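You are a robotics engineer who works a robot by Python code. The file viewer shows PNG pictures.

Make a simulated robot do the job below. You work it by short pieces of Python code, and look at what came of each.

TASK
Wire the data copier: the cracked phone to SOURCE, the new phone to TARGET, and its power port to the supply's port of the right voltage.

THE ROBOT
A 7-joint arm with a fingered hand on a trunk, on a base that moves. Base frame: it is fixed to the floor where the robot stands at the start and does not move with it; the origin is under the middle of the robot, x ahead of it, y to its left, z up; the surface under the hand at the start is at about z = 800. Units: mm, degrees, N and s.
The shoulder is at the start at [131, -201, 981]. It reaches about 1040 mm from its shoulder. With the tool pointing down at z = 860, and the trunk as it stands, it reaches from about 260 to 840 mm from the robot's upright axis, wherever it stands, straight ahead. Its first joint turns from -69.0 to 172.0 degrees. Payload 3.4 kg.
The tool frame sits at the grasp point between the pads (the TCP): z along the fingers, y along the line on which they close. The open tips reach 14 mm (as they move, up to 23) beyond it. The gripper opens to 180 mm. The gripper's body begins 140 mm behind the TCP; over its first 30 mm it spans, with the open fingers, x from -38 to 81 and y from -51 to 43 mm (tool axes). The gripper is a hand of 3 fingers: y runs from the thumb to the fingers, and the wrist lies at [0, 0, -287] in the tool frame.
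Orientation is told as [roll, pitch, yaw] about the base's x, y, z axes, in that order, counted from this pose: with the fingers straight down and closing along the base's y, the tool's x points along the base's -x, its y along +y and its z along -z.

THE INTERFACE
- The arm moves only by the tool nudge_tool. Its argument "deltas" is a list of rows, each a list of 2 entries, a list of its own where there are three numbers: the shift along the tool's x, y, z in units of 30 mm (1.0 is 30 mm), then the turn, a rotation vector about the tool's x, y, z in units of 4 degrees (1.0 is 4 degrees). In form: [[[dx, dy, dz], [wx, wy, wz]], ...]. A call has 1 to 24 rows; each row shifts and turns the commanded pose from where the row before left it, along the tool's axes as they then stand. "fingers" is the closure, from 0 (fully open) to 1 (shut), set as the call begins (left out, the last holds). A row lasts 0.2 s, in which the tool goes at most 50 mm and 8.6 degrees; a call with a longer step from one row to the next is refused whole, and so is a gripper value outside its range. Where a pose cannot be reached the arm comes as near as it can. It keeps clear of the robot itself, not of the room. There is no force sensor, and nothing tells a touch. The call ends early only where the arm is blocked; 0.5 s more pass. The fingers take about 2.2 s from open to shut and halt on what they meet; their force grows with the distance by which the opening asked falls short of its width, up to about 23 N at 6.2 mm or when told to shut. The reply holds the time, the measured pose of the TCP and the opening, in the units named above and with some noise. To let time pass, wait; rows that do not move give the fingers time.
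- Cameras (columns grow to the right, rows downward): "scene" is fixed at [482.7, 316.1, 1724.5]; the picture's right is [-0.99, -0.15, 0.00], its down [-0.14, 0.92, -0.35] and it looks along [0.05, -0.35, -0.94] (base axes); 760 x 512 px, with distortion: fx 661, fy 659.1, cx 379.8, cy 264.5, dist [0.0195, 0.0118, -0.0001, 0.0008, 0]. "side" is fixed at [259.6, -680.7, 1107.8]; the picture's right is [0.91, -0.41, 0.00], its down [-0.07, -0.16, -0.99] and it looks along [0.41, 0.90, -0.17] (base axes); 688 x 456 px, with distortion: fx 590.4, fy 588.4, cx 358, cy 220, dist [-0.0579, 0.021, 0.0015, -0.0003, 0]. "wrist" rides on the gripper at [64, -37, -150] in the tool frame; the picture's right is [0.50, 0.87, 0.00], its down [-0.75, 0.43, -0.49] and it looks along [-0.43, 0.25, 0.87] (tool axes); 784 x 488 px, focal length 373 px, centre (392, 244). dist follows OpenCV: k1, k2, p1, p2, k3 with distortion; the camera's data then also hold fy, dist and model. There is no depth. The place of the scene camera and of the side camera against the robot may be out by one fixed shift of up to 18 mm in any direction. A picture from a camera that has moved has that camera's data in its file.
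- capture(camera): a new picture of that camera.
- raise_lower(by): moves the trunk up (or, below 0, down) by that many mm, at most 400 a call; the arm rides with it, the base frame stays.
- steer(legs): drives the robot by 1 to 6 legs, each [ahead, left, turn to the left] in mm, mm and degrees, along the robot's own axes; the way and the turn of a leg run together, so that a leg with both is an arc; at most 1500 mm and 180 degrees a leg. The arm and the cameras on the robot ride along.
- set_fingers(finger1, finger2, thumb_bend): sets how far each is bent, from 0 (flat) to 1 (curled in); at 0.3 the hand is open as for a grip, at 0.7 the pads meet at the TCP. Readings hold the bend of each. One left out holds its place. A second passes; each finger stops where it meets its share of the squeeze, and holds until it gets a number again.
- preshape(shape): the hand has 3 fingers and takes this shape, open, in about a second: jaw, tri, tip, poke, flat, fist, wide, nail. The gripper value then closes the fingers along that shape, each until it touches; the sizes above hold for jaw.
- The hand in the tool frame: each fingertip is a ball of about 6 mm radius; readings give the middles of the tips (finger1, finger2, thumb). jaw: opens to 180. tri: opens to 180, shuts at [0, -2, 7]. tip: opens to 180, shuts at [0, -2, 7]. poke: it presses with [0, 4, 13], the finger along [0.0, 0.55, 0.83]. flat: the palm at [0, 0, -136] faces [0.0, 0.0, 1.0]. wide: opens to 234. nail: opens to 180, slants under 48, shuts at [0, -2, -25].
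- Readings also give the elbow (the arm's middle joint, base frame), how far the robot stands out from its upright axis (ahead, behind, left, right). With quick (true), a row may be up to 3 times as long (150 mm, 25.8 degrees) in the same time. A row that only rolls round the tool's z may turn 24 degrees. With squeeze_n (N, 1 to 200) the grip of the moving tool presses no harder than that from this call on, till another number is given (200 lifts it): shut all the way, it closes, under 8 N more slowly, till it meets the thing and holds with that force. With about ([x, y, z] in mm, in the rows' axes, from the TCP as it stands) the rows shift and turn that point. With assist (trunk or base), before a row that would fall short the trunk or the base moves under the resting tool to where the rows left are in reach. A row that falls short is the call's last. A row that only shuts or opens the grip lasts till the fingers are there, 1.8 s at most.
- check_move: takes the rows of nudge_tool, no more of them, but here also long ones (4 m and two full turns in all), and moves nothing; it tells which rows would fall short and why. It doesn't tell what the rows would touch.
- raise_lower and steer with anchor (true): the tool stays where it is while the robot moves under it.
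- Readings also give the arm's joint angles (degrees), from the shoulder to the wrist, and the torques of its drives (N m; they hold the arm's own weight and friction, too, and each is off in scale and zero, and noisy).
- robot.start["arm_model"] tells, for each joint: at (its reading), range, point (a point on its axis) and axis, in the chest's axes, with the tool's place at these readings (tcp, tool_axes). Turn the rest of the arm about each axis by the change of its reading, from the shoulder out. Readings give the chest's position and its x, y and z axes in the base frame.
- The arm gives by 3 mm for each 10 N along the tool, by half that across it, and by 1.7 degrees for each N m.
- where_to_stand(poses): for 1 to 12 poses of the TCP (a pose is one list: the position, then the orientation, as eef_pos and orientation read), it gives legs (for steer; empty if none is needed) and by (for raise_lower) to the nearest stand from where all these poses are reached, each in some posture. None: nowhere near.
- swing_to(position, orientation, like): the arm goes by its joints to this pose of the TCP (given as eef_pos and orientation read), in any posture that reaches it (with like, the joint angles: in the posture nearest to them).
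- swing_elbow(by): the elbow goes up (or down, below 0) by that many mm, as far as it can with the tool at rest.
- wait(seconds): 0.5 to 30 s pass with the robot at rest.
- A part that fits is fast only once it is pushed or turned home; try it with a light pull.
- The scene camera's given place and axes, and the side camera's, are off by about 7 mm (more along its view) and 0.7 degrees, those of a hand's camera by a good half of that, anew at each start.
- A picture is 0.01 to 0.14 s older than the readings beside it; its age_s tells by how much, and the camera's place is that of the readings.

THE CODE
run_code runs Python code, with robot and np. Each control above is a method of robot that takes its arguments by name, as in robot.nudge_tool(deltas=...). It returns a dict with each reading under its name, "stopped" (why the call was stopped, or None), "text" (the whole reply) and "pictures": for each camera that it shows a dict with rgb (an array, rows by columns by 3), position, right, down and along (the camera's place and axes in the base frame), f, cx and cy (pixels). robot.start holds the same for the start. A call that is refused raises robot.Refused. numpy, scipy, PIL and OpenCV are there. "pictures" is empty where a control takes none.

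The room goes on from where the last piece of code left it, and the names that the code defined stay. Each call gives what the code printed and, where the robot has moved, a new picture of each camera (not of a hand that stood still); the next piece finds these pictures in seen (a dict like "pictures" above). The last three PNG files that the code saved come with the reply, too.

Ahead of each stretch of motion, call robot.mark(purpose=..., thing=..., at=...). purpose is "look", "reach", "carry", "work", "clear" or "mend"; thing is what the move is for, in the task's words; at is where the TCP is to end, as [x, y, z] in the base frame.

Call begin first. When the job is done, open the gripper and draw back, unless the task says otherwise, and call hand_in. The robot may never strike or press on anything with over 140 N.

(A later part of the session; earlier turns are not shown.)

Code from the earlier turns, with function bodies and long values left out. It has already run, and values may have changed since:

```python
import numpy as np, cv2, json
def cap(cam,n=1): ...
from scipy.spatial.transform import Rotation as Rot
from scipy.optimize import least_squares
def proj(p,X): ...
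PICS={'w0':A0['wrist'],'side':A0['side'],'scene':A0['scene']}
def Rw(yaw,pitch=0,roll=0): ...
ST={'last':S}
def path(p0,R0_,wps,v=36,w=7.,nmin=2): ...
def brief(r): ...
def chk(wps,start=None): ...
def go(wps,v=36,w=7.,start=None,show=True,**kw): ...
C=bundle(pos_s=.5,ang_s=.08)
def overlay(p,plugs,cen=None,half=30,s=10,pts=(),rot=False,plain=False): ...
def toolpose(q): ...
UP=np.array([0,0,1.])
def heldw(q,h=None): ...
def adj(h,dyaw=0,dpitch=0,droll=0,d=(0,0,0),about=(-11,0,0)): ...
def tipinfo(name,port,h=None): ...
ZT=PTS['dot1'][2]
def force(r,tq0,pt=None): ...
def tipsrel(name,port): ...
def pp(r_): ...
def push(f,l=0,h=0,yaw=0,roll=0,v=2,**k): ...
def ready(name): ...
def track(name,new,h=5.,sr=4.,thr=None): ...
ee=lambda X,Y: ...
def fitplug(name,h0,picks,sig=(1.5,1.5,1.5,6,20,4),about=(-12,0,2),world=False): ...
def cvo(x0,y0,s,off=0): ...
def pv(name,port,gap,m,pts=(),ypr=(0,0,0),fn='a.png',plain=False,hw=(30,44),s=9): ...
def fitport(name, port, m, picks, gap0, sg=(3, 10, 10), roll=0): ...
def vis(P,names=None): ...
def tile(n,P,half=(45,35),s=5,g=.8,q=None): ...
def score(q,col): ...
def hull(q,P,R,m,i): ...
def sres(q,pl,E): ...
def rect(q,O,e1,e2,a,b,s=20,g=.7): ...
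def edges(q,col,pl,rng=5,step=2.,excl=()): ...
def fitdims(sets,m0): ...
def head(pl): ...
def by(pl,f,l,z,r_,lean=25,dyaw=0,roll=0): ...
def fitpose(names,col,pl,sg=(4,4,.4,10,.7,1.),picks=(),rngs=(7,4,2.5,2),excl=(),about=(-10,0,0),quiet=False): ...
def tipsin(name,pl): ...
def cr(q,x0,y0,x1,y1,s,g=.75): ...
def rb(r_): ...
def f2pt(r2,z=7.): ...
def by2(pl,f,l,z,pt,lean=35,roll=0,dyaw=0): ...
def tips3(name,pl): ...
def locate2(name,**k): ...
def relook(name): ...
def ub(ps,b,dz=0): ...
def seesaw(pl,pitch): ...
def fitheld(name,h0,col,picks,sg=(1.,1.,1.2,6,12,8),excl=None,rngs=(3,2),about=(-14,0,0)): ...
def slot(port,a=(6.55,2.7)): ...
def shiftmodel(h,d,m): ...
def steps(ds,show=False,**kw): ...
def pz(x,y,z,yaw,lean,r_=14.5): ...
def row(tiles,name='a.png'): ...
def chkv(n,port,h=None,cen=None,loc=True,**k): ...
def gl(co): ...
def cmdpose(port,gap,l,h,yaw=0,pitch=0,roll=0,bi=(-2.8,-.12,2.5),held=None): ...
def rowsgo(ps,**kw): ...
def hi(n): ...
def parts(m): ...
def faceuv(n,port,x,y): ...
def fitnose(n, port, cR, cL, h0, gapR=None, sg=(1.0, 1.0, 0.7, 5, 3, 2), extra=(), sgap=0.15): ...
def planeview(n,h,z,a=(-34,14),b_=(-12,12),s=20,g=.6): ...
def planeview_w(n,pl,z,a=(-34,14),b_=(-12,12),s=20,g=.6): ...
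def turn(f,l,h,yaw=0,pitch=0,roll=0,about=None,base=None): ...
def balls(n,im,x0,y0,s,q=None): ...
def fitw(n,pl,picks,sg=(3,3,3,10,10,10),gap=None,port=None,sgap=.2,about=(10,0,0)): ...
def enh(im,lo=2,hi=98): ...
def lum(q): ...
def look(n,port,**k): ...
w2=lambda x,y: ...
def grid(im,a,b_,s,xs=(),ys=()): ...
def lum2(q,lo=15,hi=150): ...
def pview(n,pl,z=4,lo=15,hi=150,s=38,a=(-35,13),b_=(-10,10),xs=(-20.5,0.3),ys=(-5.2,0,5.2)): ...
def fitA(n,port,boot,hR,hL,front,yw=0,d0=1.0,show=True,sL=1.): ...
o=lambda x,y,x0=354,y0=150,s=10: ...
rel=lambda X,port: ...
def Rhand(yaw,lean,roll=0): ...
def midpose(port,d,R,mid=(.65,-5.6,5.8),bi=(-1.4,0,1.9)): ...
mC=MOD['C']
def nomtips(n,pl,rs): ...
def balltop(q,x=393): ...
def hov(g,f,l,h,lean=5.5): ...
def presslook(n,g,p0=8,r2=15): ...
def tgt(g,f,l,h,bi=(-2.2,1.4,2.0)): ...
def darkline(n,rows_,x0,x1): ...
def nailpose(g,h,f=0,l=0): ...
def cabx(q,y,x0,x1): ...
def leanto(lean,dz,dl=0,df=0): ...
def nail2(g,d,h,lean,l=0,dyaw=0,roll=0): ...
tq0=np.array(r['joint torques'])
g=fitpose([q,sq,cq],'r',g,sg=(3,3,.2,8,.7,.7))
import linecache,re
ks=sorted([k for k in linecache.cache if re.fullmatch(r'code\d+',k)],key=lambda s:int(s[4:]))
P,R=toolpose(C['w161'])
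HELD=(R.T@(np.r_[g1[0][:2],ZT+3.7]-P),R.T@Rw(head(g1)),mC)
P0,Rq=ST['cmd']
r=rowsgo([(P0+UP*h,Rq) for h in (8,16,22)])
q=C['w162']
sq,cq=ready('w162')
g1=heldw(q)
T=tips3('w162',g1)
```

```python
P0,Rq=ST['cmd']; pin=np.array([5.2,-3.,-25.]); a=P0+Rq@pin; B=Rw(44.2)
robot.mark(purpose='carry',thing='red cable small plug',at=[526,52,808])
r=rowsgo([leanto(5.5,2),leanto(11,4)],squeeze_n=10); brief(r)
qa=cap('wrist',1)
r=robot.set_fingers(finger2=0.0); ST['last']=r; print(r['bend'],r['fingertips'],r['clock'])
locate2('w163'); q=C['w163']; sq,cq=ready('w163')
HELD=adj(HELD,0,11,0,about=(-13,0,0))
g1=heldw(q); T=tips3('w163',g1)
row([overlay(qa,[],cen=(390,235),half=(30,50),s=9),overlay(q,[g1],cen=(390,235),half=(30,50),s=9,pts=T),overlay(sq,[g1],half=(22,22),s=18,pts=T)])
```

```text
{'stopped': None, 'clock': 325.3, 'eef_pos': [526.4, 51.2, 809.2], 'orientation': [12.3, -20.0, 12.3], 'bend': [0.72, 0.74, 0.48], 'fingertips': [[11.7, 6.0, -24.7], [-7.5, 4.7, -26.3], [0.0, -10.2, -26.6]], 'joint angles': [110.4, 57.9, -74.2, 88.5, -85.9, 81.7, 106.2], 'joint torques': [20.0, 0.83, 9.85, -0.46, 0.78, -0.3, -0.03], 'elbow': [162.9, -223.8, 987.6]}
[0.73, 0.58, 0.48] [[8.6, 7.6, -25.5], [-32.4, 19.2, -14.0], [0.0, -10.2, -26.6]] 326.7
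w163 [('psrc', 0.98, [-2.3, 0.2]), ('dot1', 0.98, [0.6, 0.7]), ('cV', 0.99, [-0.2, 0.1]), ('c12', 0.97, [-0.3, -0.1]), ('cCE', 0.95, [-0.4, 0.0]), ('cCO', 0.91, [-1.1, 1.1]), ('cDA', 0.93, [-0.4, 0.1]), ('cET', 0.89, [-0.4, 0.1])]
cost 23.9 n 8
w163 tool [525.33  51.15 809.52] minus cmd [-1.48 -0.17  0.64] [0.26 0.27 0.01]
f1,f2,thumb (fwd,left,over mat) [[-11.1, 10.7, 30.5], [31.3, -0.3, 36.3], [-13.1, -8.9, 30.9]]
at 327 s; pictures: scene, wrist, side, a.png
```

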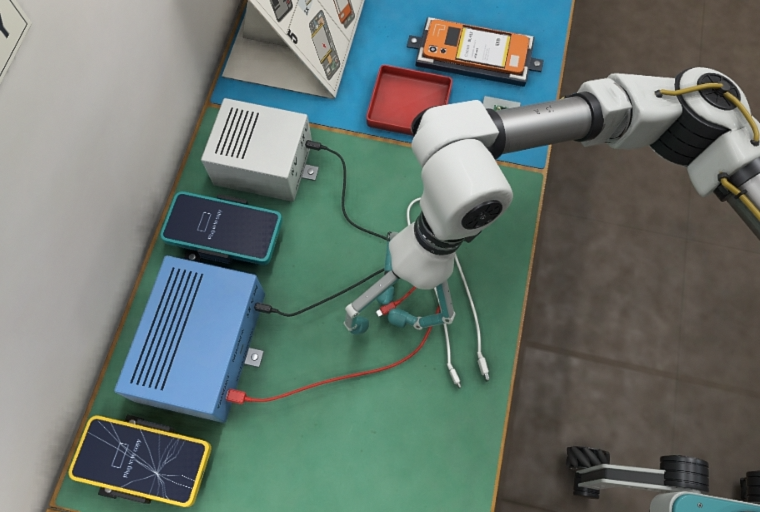

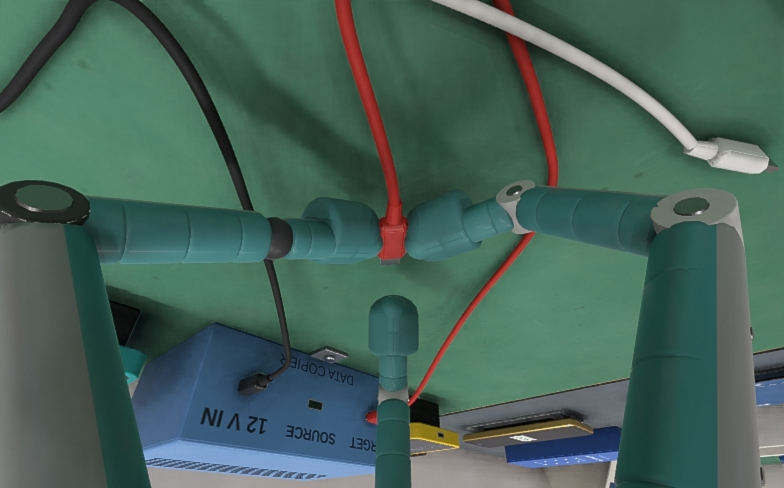

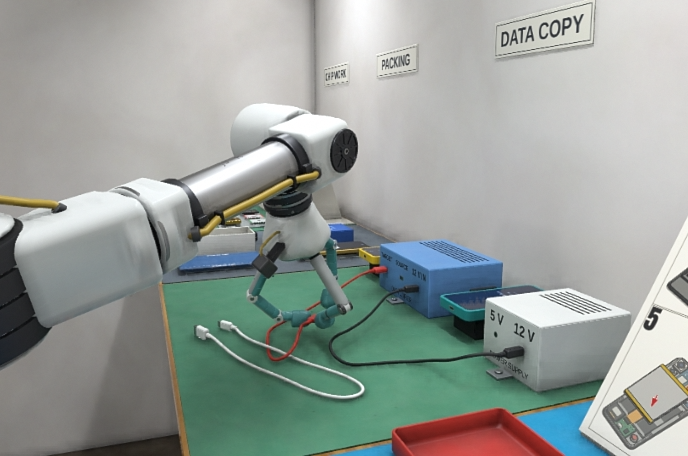

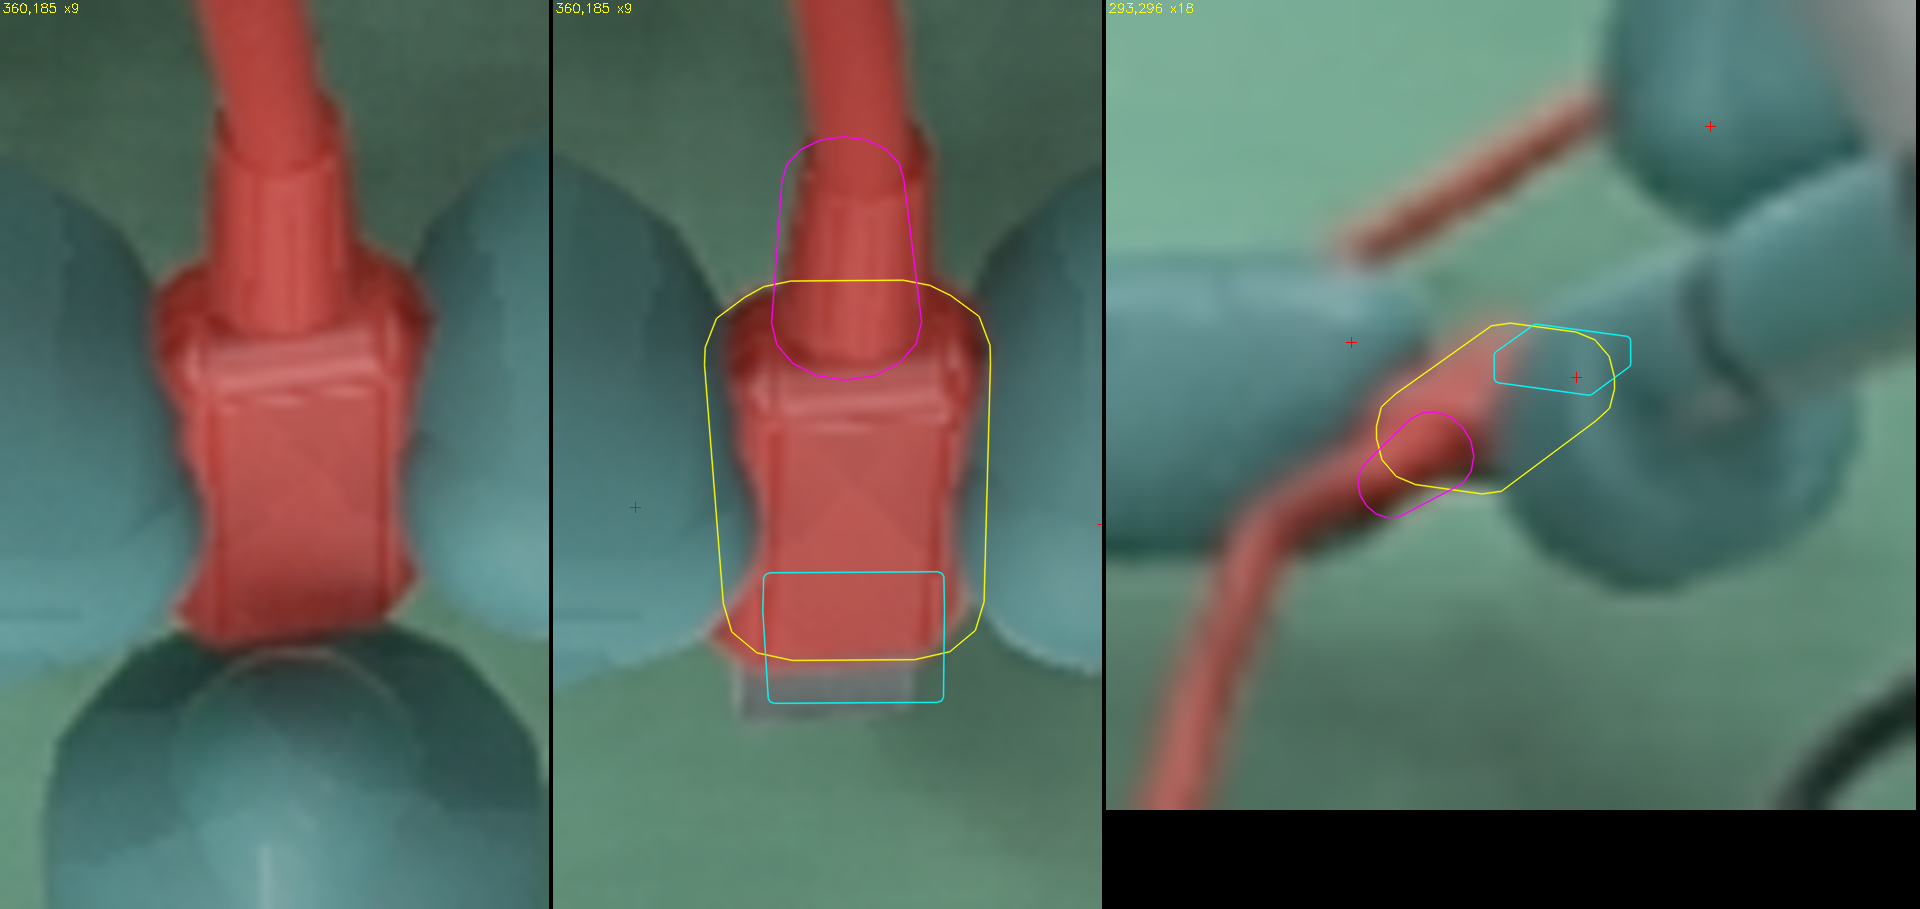

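```python
for i in range(6):
    r=robot.set_fingers(finger2=0.0); ST['last']=r; t=np.array(r['fingertips']); print(r['bend'],r['fingertips'],r['clock'],r['stopped'])
    if np.hypot(*t[1,:2])>125 or abs(t[0,2]+25)>4 or np.linalg.norm(t[0]-t[2])<16: break
locate2('w164'); q=C['w164']; sq,cq=ready('w164')
g1=heldw(q); T=tips3('w164',g1)
row([overlay(C['w163'],[],cen=(390,235),half=(30,50),s=9),overlay(q,[],cen=(390,235),half=(30,50),s=9),overlay(sq,[g1],half=(22,22),s=18,pts=T)])
```

```text
[0.73, 0.49, 0.48] [[9.8, 6.7, -24.9], [-47.9, 27.8, -8.3], [0.0, -10.2, -26.6]] 327.9 None
[0.73, 0.43, 0.48] [[9.8, 6.7, -24.9], [-58.6, 33.7, -4.2], [0.0, -10.2, -26.6]] 329.1 None
[0.73, 0.37, 0.48] [[9.8, 6.7, -24.9], [-69.4, 40.3, -1.1], [0.0, -10.2, -26.6]] 330.2 None
[0.73, 0.32, 0.48] [[9.8, 6.7, -24.9], [-78.6, 45.6, -0.8], [0.0, -10.2, -26.6]] 331.3 None
[0.73, 0.26, 0.48] [[9.8, 6.7, -24.9], [-88.0, 51.0, -0.6], [0.0, -10.2, -26.6]] 332.3 None
[0.73, 0.19, 0.48] [[9.8, 6.7, -24.9], [-97.4, 55.9, -3.5], [0.0, -10.2, -26.6]] 333.3 None
w164 [('psrc', 0.98, [-2.3, 0.2]), ('dot1', 0.98, [0.6, 0.6]), ('cV', 0.98, [-0.3, 0.1]), ('c12', 0.97, [-0.3, -0.1]), ('cCE', 0.95, [-0.5, 0.0]), ('cCO', 0.9, [-1.1, 1.1]), ('cDA', 0.93, [-0.5, 0.1]), ('cET', 0.89, [-0.5, 0.1])]
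cost 23.0 n 8
w164 tool [525.33  51.08 809.44] minus cmd [-1.47 -0.24  0.55] [0.26 0.28 0.01]
f1,f2,thumb (fwd,left,over mat) [[-12.2, 10.6, 29.3], [104.0, -1.9, 56.0], [-13.1, -8.9, 30.8]]
at 333 s; pictures: scene, wrist, side, a.png
```

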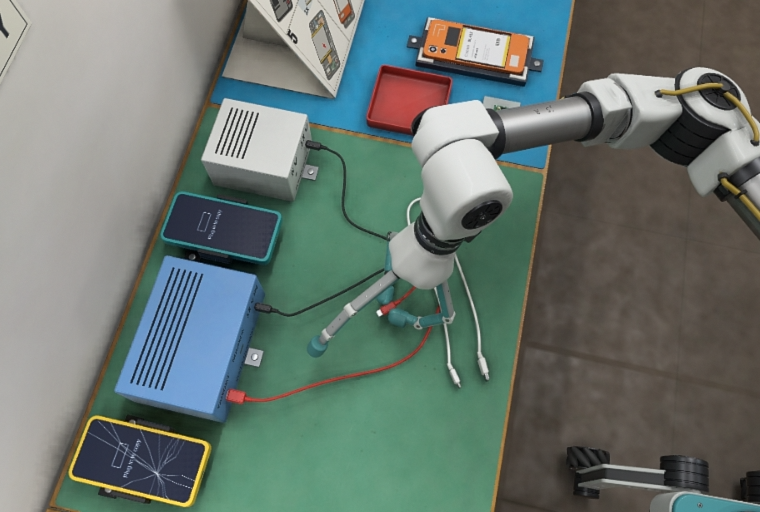

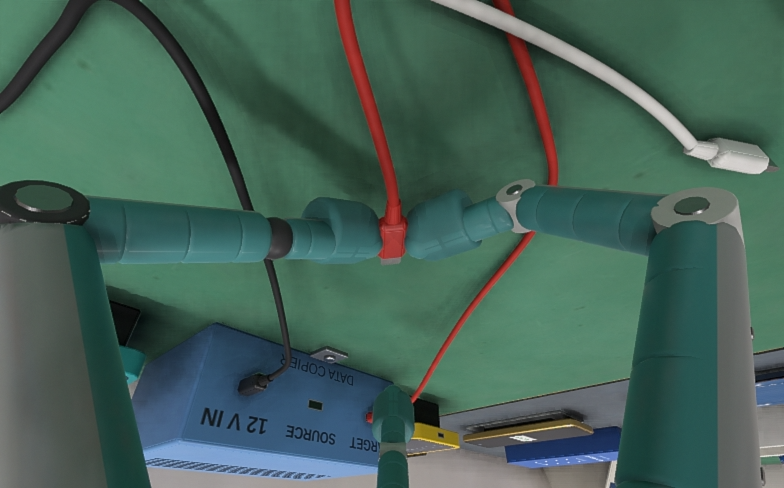

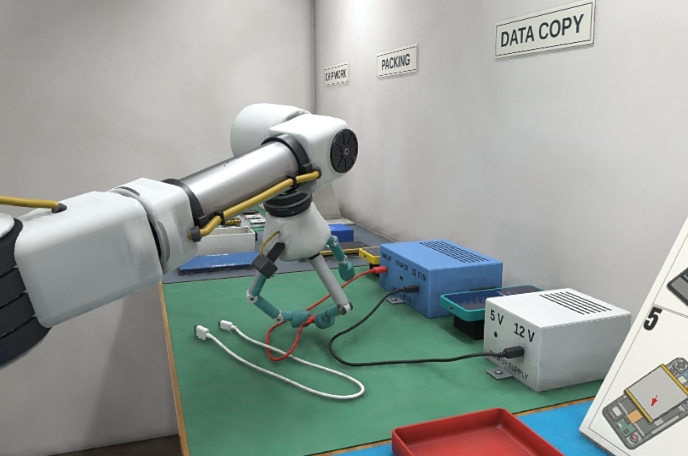

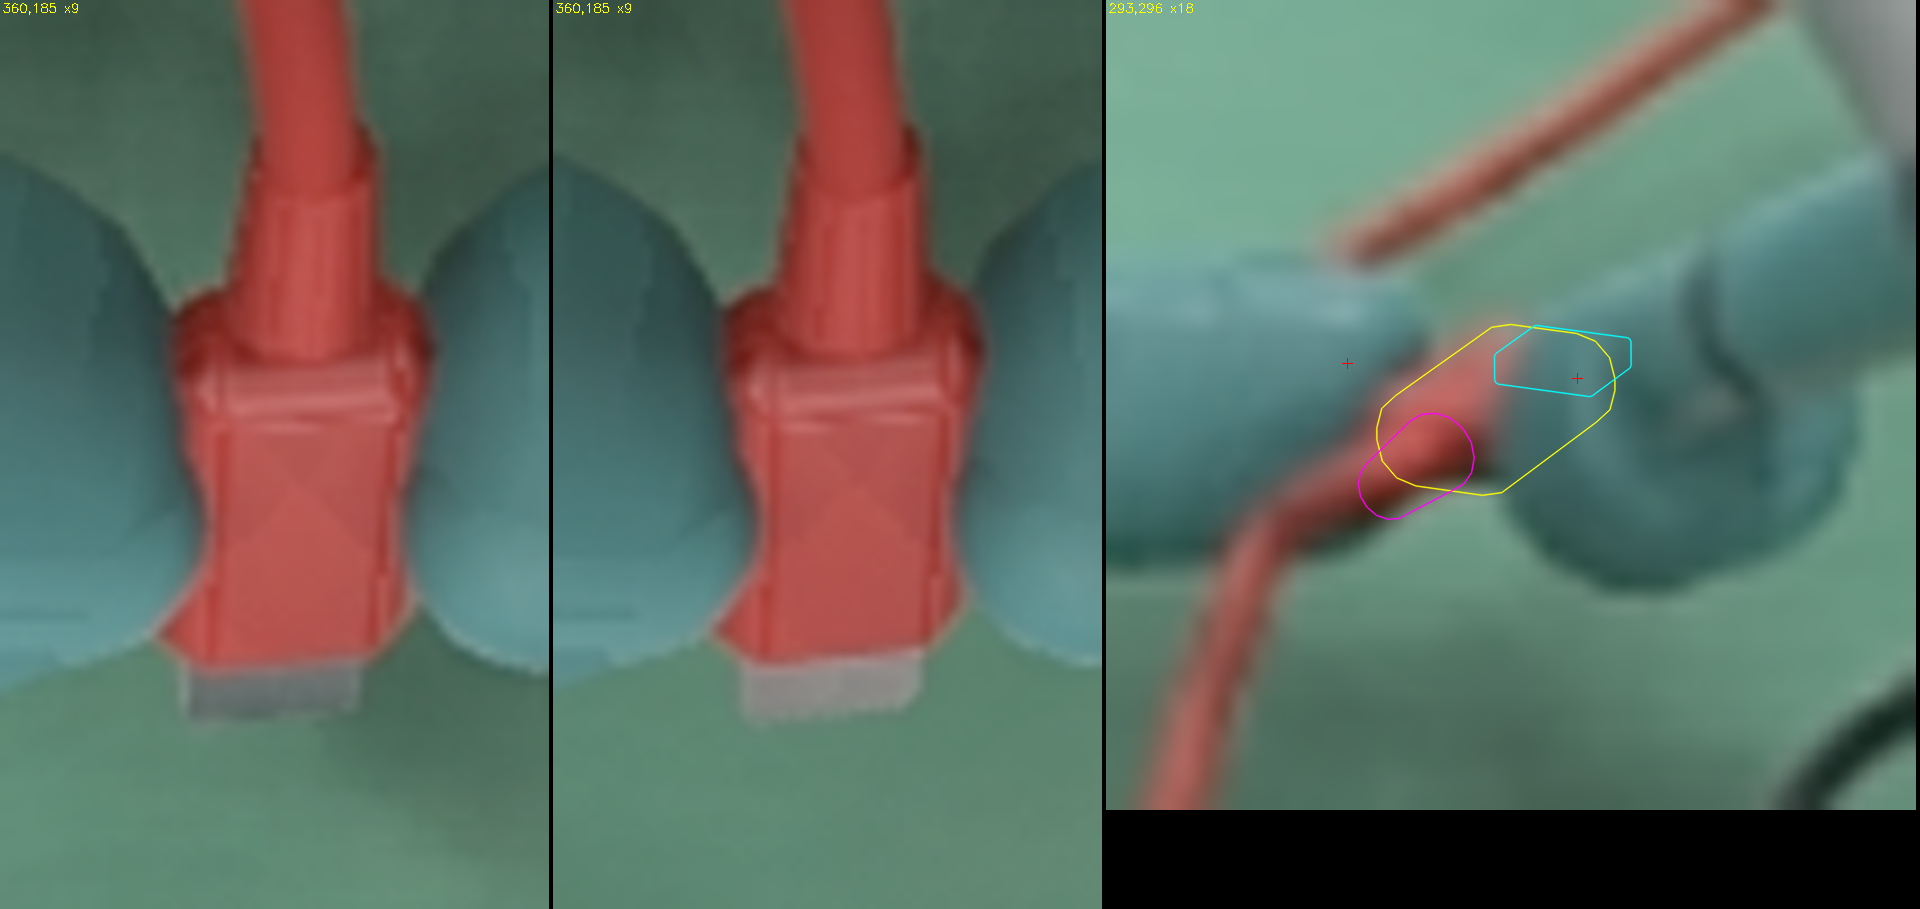

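```python
def zoomg(q,x0,y0,x1,y1,s,lo=0,hi=255,ch=None,grid=True):
    im=q['rgb'][y0:y1,x0:x1].astype(float)
    if ch is not None: im=np.repeat(im[...,ch:ch+1],3,2)
    im=np.clip((im-lo)/(hi-lo)*255,0,255).astype(np.uint8); c=cv2.resize(im,None,fx=s,fy=s,interpolation=cv2.INTER_CUBIC)
    if grid:
        for x in range(x0+(-x0)%5,x1,5):
            X=int((x-x0+.5)*s); cv2.line(c,(X,0),(X,10),(255,255,0),1)
            if x%10==0: cv2.putText(c,str(x),(X-14,24),0,.45,(255,255,0),1)
            for y in range(y0+(-y0)%5,y1,5): cv2.circle(c,(X,int((y-y0+.5)*s)),1,(0,255,255),-1)
        for y in range(y0+(-y0)%10,y1,10): cv2.putText(c,str(y),(0,int((y-y0+.5)*s)+4),0,.45,(255,255,0),1)
    return c
row([zoomg(C['w159'],372,192,414,276,14,30,220),zoomg(C['w152'],372,172,414,272,14,30,220),zoomg(C['w164'],372,192,414,276,14,30,220)])
sq,cq=ready('w164'); pl=heldw(C['w164'])
u=proj(sq,pl[0]-pl[1][:,0]*10)[0].astype(int); v=proj(cq,pl[0]-pl[1][:,0]*10)[0].astype(int)
row([zoomg(sq,u[0]-18,u[1]-16,u[0]+18,u[1]+16,26,30,220),zoomg(cq,v[0]-18,v[1]-16,v[0]+18,v[1]+16,26,30,240)],'b.png')
```

```text
at 333 s; pictures: a.png, b.png
```

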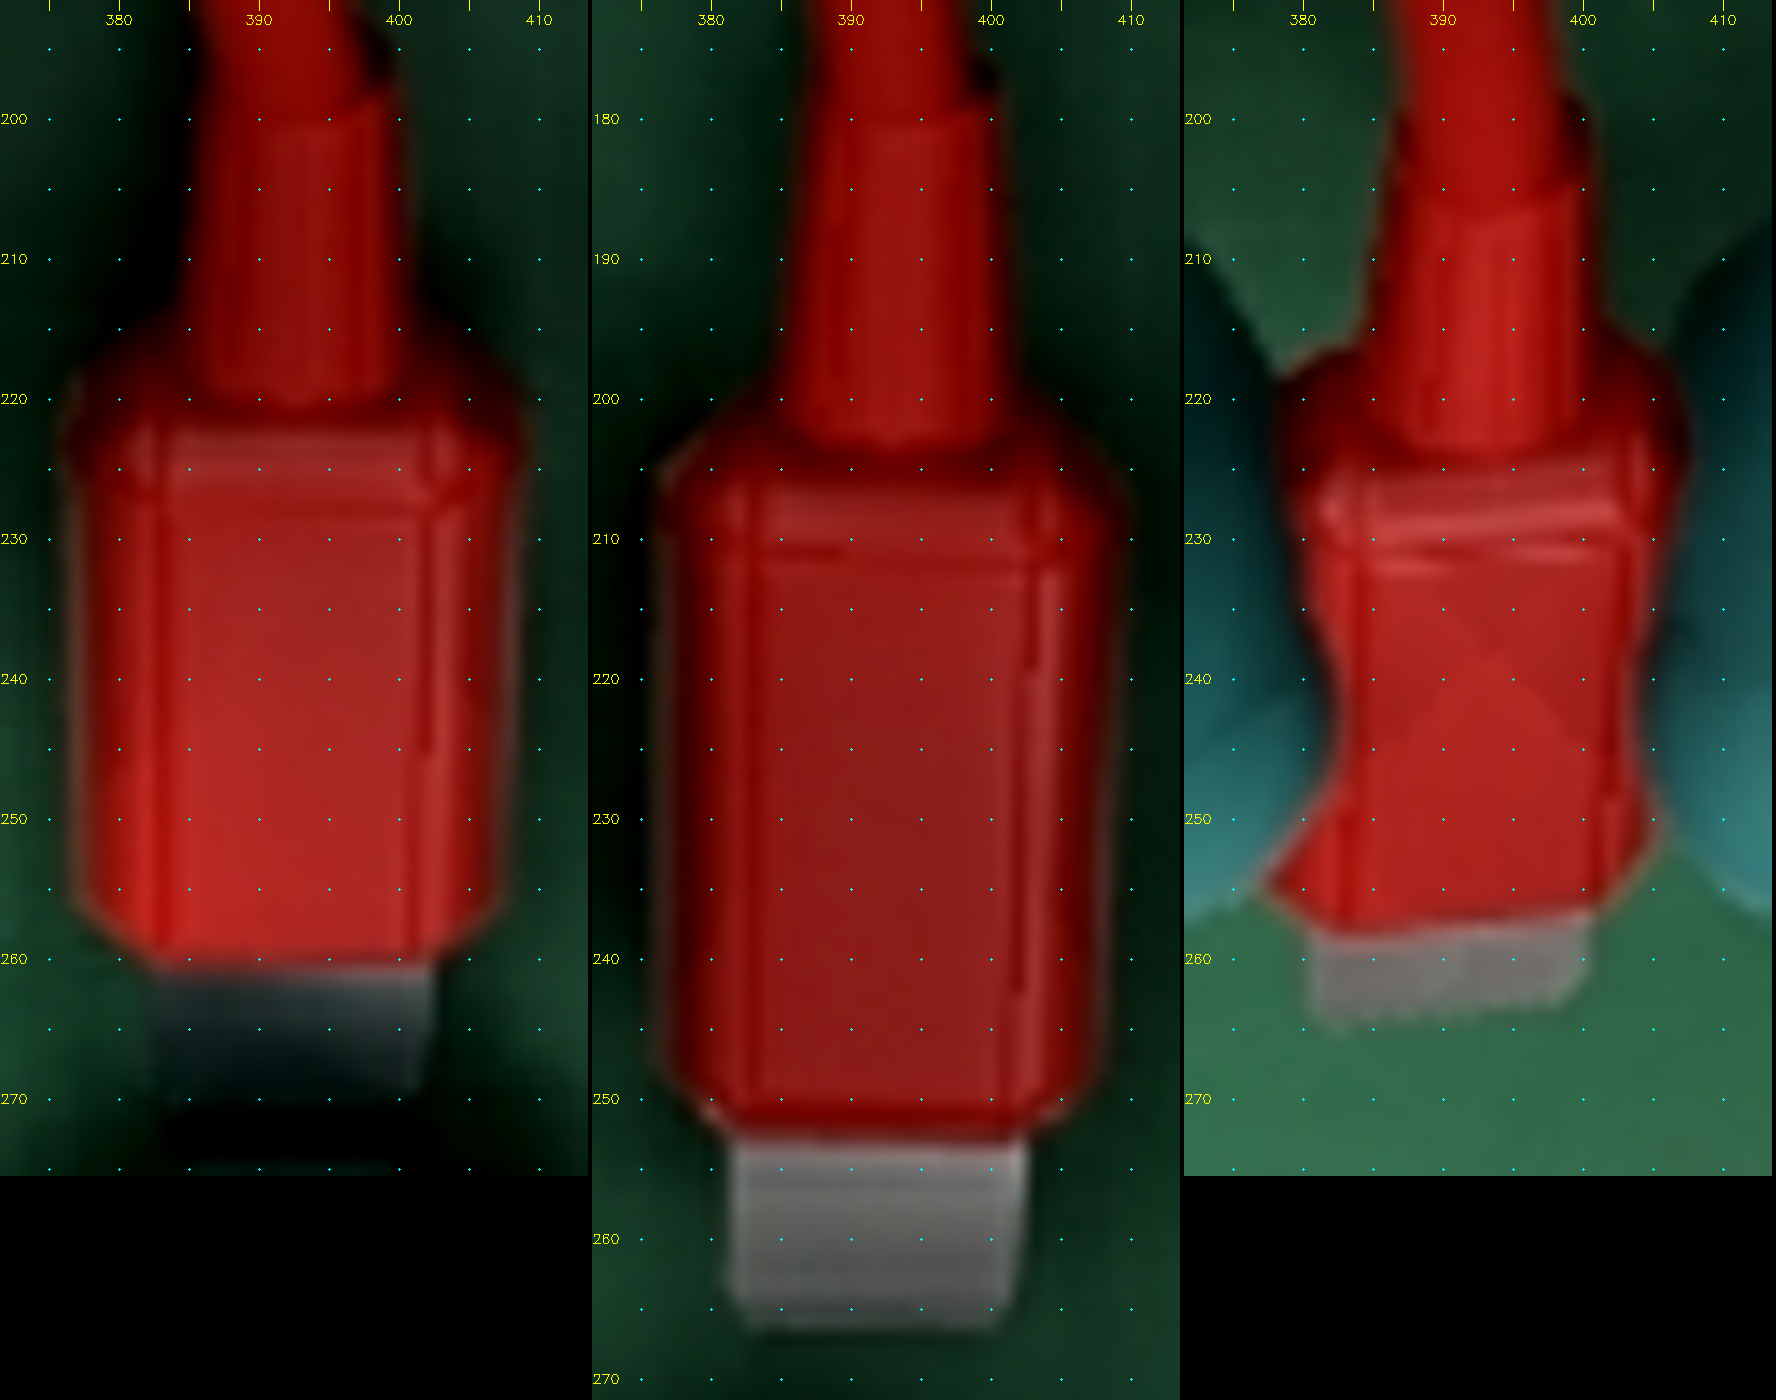

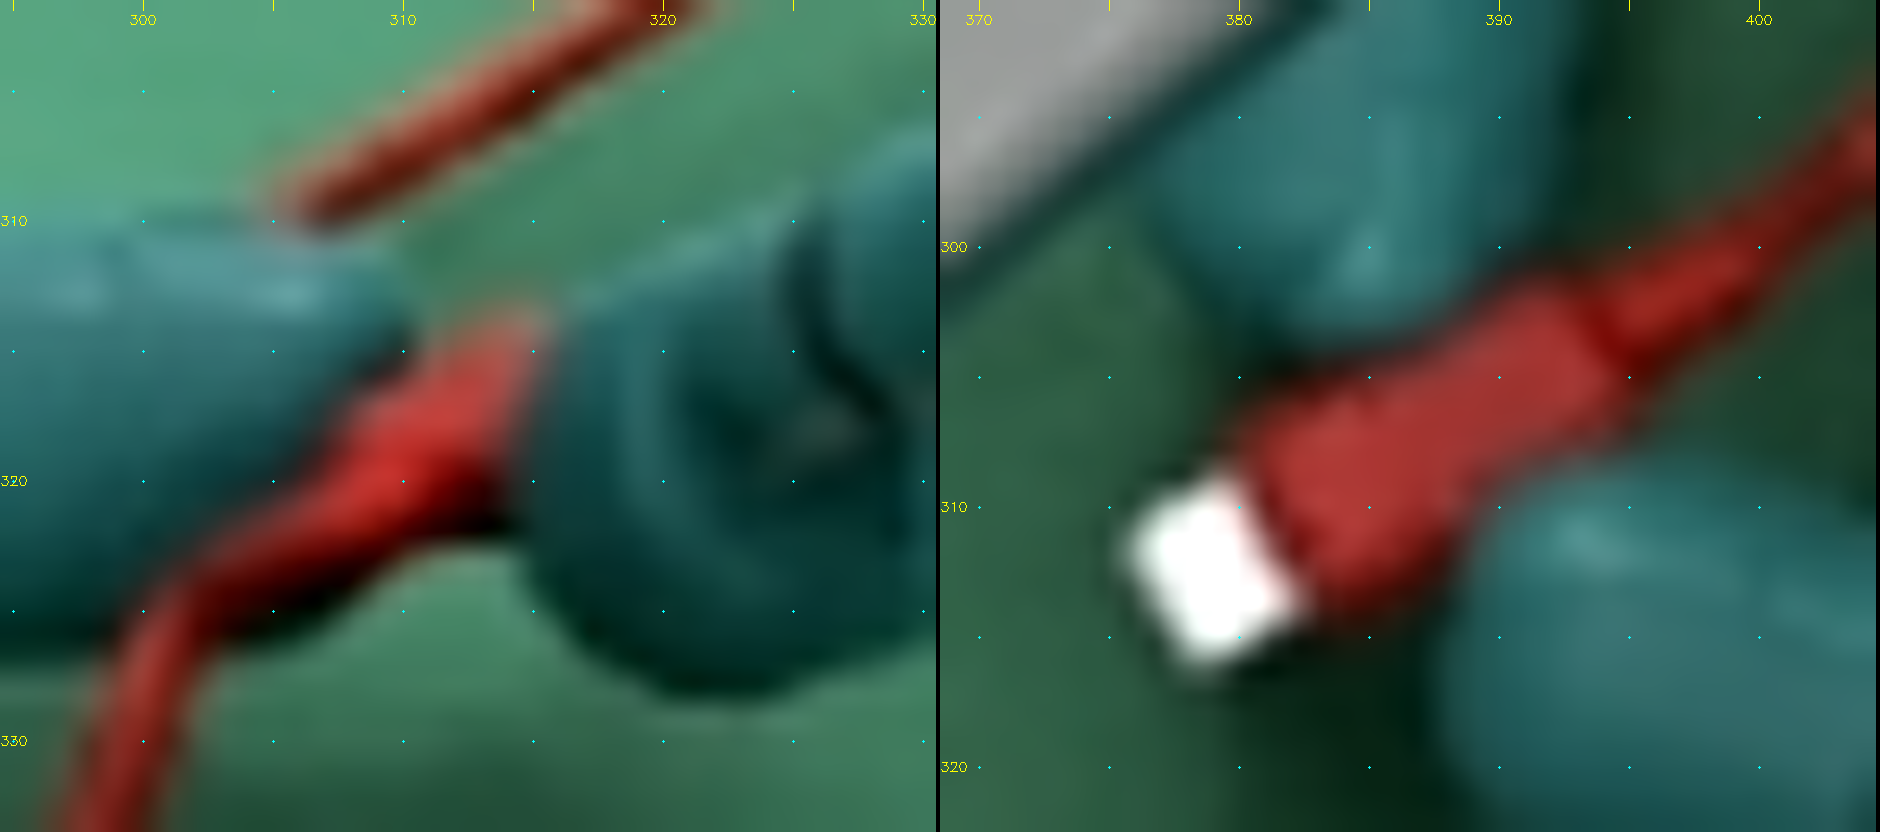

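```python
def feats(d):
    a,xr,xf,b_,xs,xb,xo=d
    return {'rR':(xr,-a,3.7),'rL':(xr,a,3.7),'fR':(xf,-a,3.7),'fL':(xf,a,3.7),'sR':(xs,-b_,.6),'sL':(xs,b_,.6),'bt':(xb,0,2.4),'bL':(xb,2.5,0),'bR':(xb,-2.5,0),'ro':(xo,0,3.1)}
REF={'w159':{'rR':(382.8,227.8),'rL':(402.0,228.0),'fR':(383.0,260.7),'fL':(401.0,260.6),'bt':(393.5,200.7),'bL':(399.8,196.5),'ro':(392.8,220.3)},
     'w152':{'rR':(383.0,211.0),'rL':(403.0,211.8),'fR':(382.6,250.6),'fL':(400.7,250.9),'sR':(382.5,266.3),'sL':(400.3,266.5),'bt':(393.7,180.3),'bL':(400.5,177.3),'ro':(393.2,203.8)}}
def f(x):
    F=feats(np.r_[x[0],x[1],-1.2,x[2:6]]); r=[]
    for i,(n,pk) in enumerate(REF.items()):
        p=x[6+3*i:9+3*i]; Rp=Rw(p[2]); Pp=np.r_[p[:2],ZT+3.7]
        for k,uv in pk.items(): r+=list((proj(C[n],Pp+Rp@np.array(F[k]))[0]-uv)/.3)
    return np.array(r)
so=least_squares(f,[3.5,-17,3.4,8.3,-29,-19.5,522,49,45,543.6,22,34.5],loss='soft_l1'); print(so.x,so.fun.round(1))
FC=feats(np.r_[so.x[0],so.x[1],-1.2,so.x[2:6]]); print(FC)
def fitf(n,pk,pl,F=None,extra=(),sg=(3,3,1.,10,10,10),ab=(-11,0,0)):
    F=F or FC; ab=np.array(ab,float)
    def f(x):
        P,R,_=adj(pl,x[3],x[4],x[5],x[:3],about=ab); r=[]
        for k,uv in pk.items(): r+=list((proj(C[n],P+R@np.array(F[k]))[0]-uv)/.3)
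        for cam,pt,uv,s in extra: r+=list((proj(cam,P+R@np.array(pt,float))[0]-uv)/s)
        return np.r_[r,x/np.array(sg)]
    so=least_squares(f,np.zeros(6),loss='soft_l1'); x=so.x; p2=adj(pl,x[3],x[4],x[5],x[:3],about=ab)
    print('dx',x,'sd',np.sqrt(np.diag(np.linalg.inv(so.jac.T@so.jac))),'res',so.fun[:-6].round(1)); print('P',p2[0],'ypr',Rot.from_matrix(p2[1]).as_euler('ZYX',degrees=True))
    P,R=toolpose(C[n]); T=P+PICS[n]['tips'][[0,2]]@R.T; print('tips in plug',((T-p2[0])@p2[1]).round(1).tolist())
    return (R.T@(p2[0]-P),R.T@p2[1],p2[2])
mC2=dict(mC,L=19.5,sl=float(so.x[3])); 
pk164={'rR':(383.9,231.2),'rL':(402.8,229.9),'fR':(383.0,258.5),'fL':(400.9,256.8),'sR':(381.6,265.0),'sL':(398.2,263.2),'bt':(393.3,206.6),'bL':(400.8,201.0),'bR':(386.7,201.5),'ro':(392.6,224.2)}
pl=heldw(C['w164']); HC=fitf('w164',pk164,(pl[0],pl[1],mC2))
pl=heldw(C['w164'],HC)
row([overlay(C['w164'],[pl],cen=(390,235),half=(24,44),s=11),overlay(sq,[pl],half=(18,18),s=18),overlay(cq,[pl],half=(18,18),s=18)])
```

```text
[  3.55 -17.78   3.56   7.81 -29.16 -20.59 522.88  49.41  43.63 544.46  22.16  33.2 ] [ 0.4  0.   0.5  0.3  0.3 -2.3 -0.4 -1.1 -1.7 -0.5  0.8  0.8 -0.5  2.2 -0.1  0.3 -0.8 -0.7 -0.3  0.7  1.5  1.2 -0.  -0.4 -0.   0.4 -0.1 -1.6  1.   1.1 -0.4
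 -1.2]
{'rR': (np.float64(-17.781663258240094), np.float64(-3.5493689296082995), 3.7), 'rL': (np.float64(-17.781663258240094), np.float64(3.5493689296082995), 3.7), 'fR': (np.float64(-1.2), np.float64(-3.5493689296082995), 3.7), 'fL': (np.float64(-1.2), np.float64(3.5493689296082995), 3.7), 'sR': (np.float64(7.814723730278883), np.float64(-3.5579513115690307), 0.6), 'sL': (np.float64(7.814723730278883), np.float64(3.5579513115690307), 0.6), 'bt': (np.float64(-29.159972435385324), 0, 2.4), 'bL': (np.float64(-29.159972435385324), 2.5, 0), 'bR': (np.float64(-29.159972435385324), -2.5, 0), 'ro': (np.float64(-20.594327391206342), 0, 3.1)}
dx [-0.02 -0.38  0.47 -3.17 -1.57 -7.25] sd [0.92 0.07 0.71 0.22 0.47 0.93] res [-0.3  0.1  0.4  0.1 -0.2 -1.3 -1.6 -0.1  0.4 -0.4  0.2  1.3  3.2 -1.  -1.1 -0.1 -1.3  1.1  3.   0.2]
P [524.29  48.98 827.58] ypr [42.04 -1.47 -6.96]
tips in plug [[-12.7, 10.4, 4.4], [-12.5, -9.2, 3.5]]
at 333 s; pictures: a.png
```

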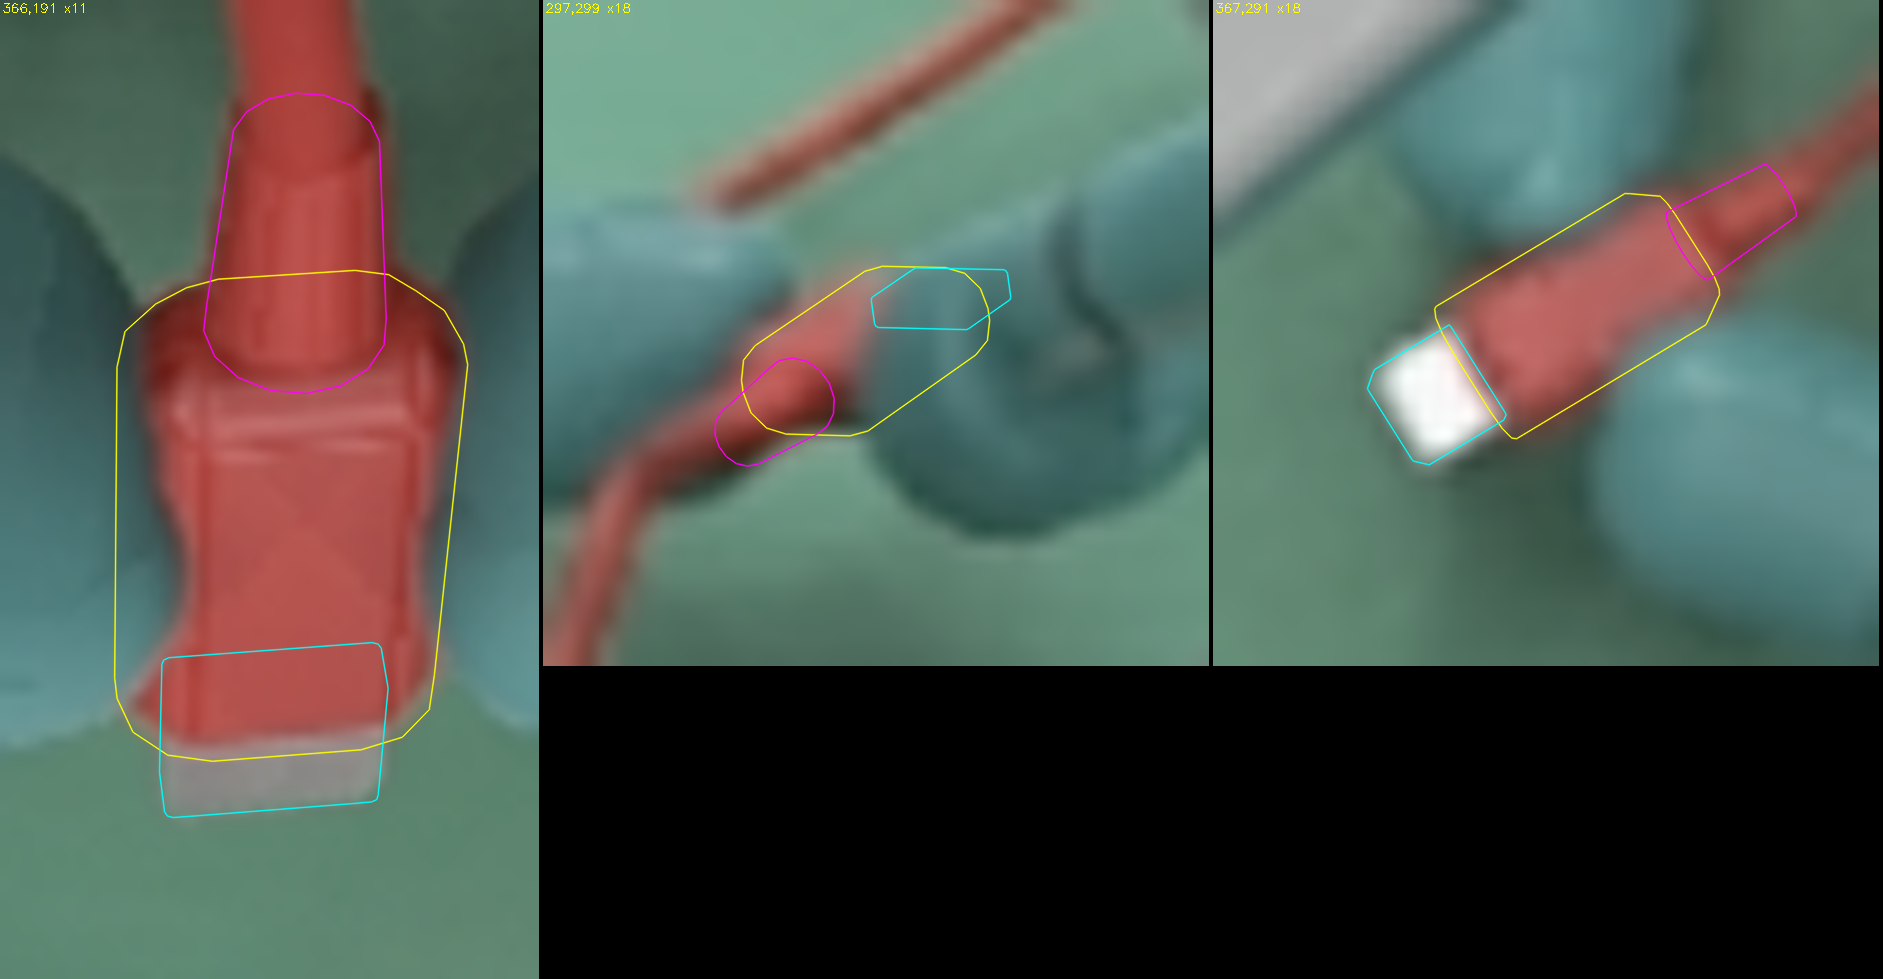

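```python
HELD=adj(HC,1.2,0,0)
def plugpose(front,yaw,pitch=0,roll=0,h=None,bi=(-1.8,0,1.2)):
    h=h or HELD; R=Rw(yaw,pitch,roll)@h[1].T; return np.array(front,float)-R@h[0]-np.array(bi),R
fin=cmdpose('pteal',12,0,1.0,bi=(-1.8,0,1.2))
wps=[plugpose((535,42,852),32,-1,-5),plugpose((575,12,866),12,0,-2),plugpose((630,-20,860),-2,0,0),fin]
ins=cmdpose('pteal',-12,0,0,bi=(-1.8,0,1.2))
rr=chk(wps+[ins],start=ST['cmd'])
t=np.array(ST['last']['fingertips'])
for p in path(*ST['cmd'],wps+[ins],30,7.): print((p[0]+p[1]@t[1]).round(0),(p[0]+p[1]@t[0]).round(0))
```

```text
every row is in reach
fingertips at the last pose, as now bent (base frame): [[684.0, -17.0, 844.0], [800.0, -36.0, 866.0], [682.0, -38.0, 843.0]]
[604. 118. 863.] [511.  48. 836.]
[615. 108. 874.] [516.  47. 848.]
[631.  91. 883.] [525.  42. 857.]
[649.  70. 889.] [537.  35. 864.]
[668.  47. 892.] [553.  25. 868.]
[690.  22. 892.] [572.  14. 869.]
[717.  -7. 889.] [599.  -1. 866.]
[743. -27. 884.] [626. -11. 861.]
[769. -33. 869.] [653. -15. 847.]
[790. -35. 867.] [674. -17. 844.]
[801. -36. 867.] [684. -17. 844.]
at 333 s; pictures: scene, wrist, side
```

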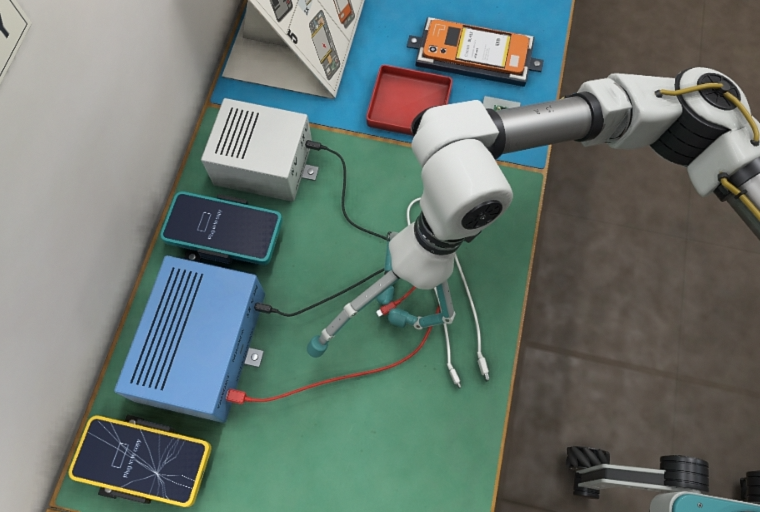

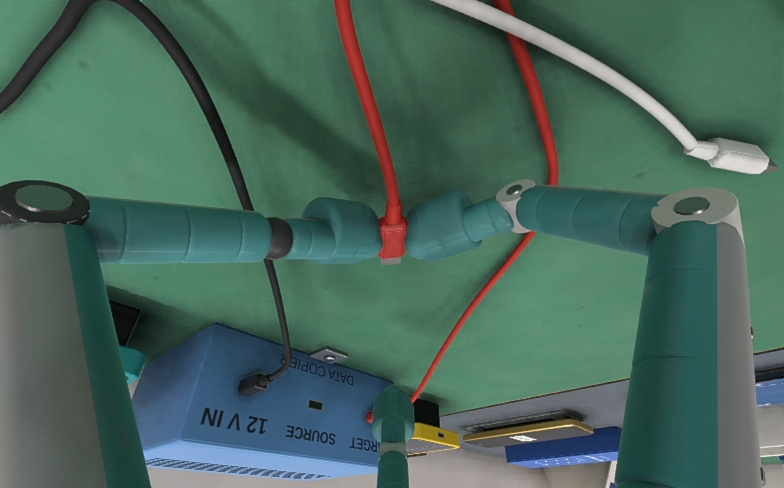

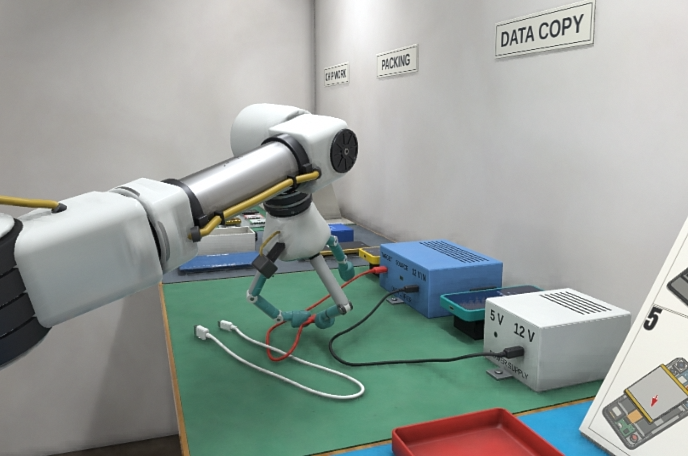

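```python
robot.mark(purpose='carry',thing='red cable small plug to the new phone',at=[round(float(v)) for v in fin[0]])
r=go(wps,v=22,w=5.5); tq0=np.array(r['joint torques'])
locate2('w165'); q=C['w165']; sq,cq=ready('w165'); pl=heldw(q); tipinfo('w165','pteal')
pts=slot('pteal',(4.65,1.7))
row([zoomg(q,366,192,420,300,12,20,220),overlay(q,[pl],cen=(392,246),half=(27,54),s=12,pts=pts),overlay(cq,[pl],half=(22,22),s=14,pts=pts)])
row([overlay(sq,[pl],half=(40,25),s=14,pts=pts)],'b.png')
```

```text
rows 13 err [-2.04 -0.88  0.54] [-0.03  0.03  0.09]
{'stopped': None, 'clock': 336.4, 'eef_pos': [672.2, -25.4, 823.0], 'orientation': [17.7, -15.1, -35.8], 'bend': [0.73, 0.19, 0.48], 'fingertips': [[9.9, 5.4, -25.4], [-96.2, 56.5, -4.0], [0.0, -10.2, -26.6]], 'joint angles': [116.0, 43.9, -77.2, 57.4, -95.6, 81.1, 136.3], 'joint torques': [25.12, -1.42, 8.47, -0.18, 0.56, -0.35, -0.04], 'elbow': [226.1, -160.5, 1005.0]}
w165 [('p5', 0.99, [-0.2, 0.1]), ('cV', 0.98, [-2.1, -0.0]), ('s5', 0.99, [0.0, -0.0])]
cost 5.5 n 3
w165 tool [670.71 -24.2  824.3 ] minus cmd [-3.52  0.32  1.84] [0.02 0.   0.23]
tip: gap 13.73 left 0.24 up 1.64 ypr [0.23 0.   0.02]
at 336 s; pictures: scene, wrist, side, a.png, b.png
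```

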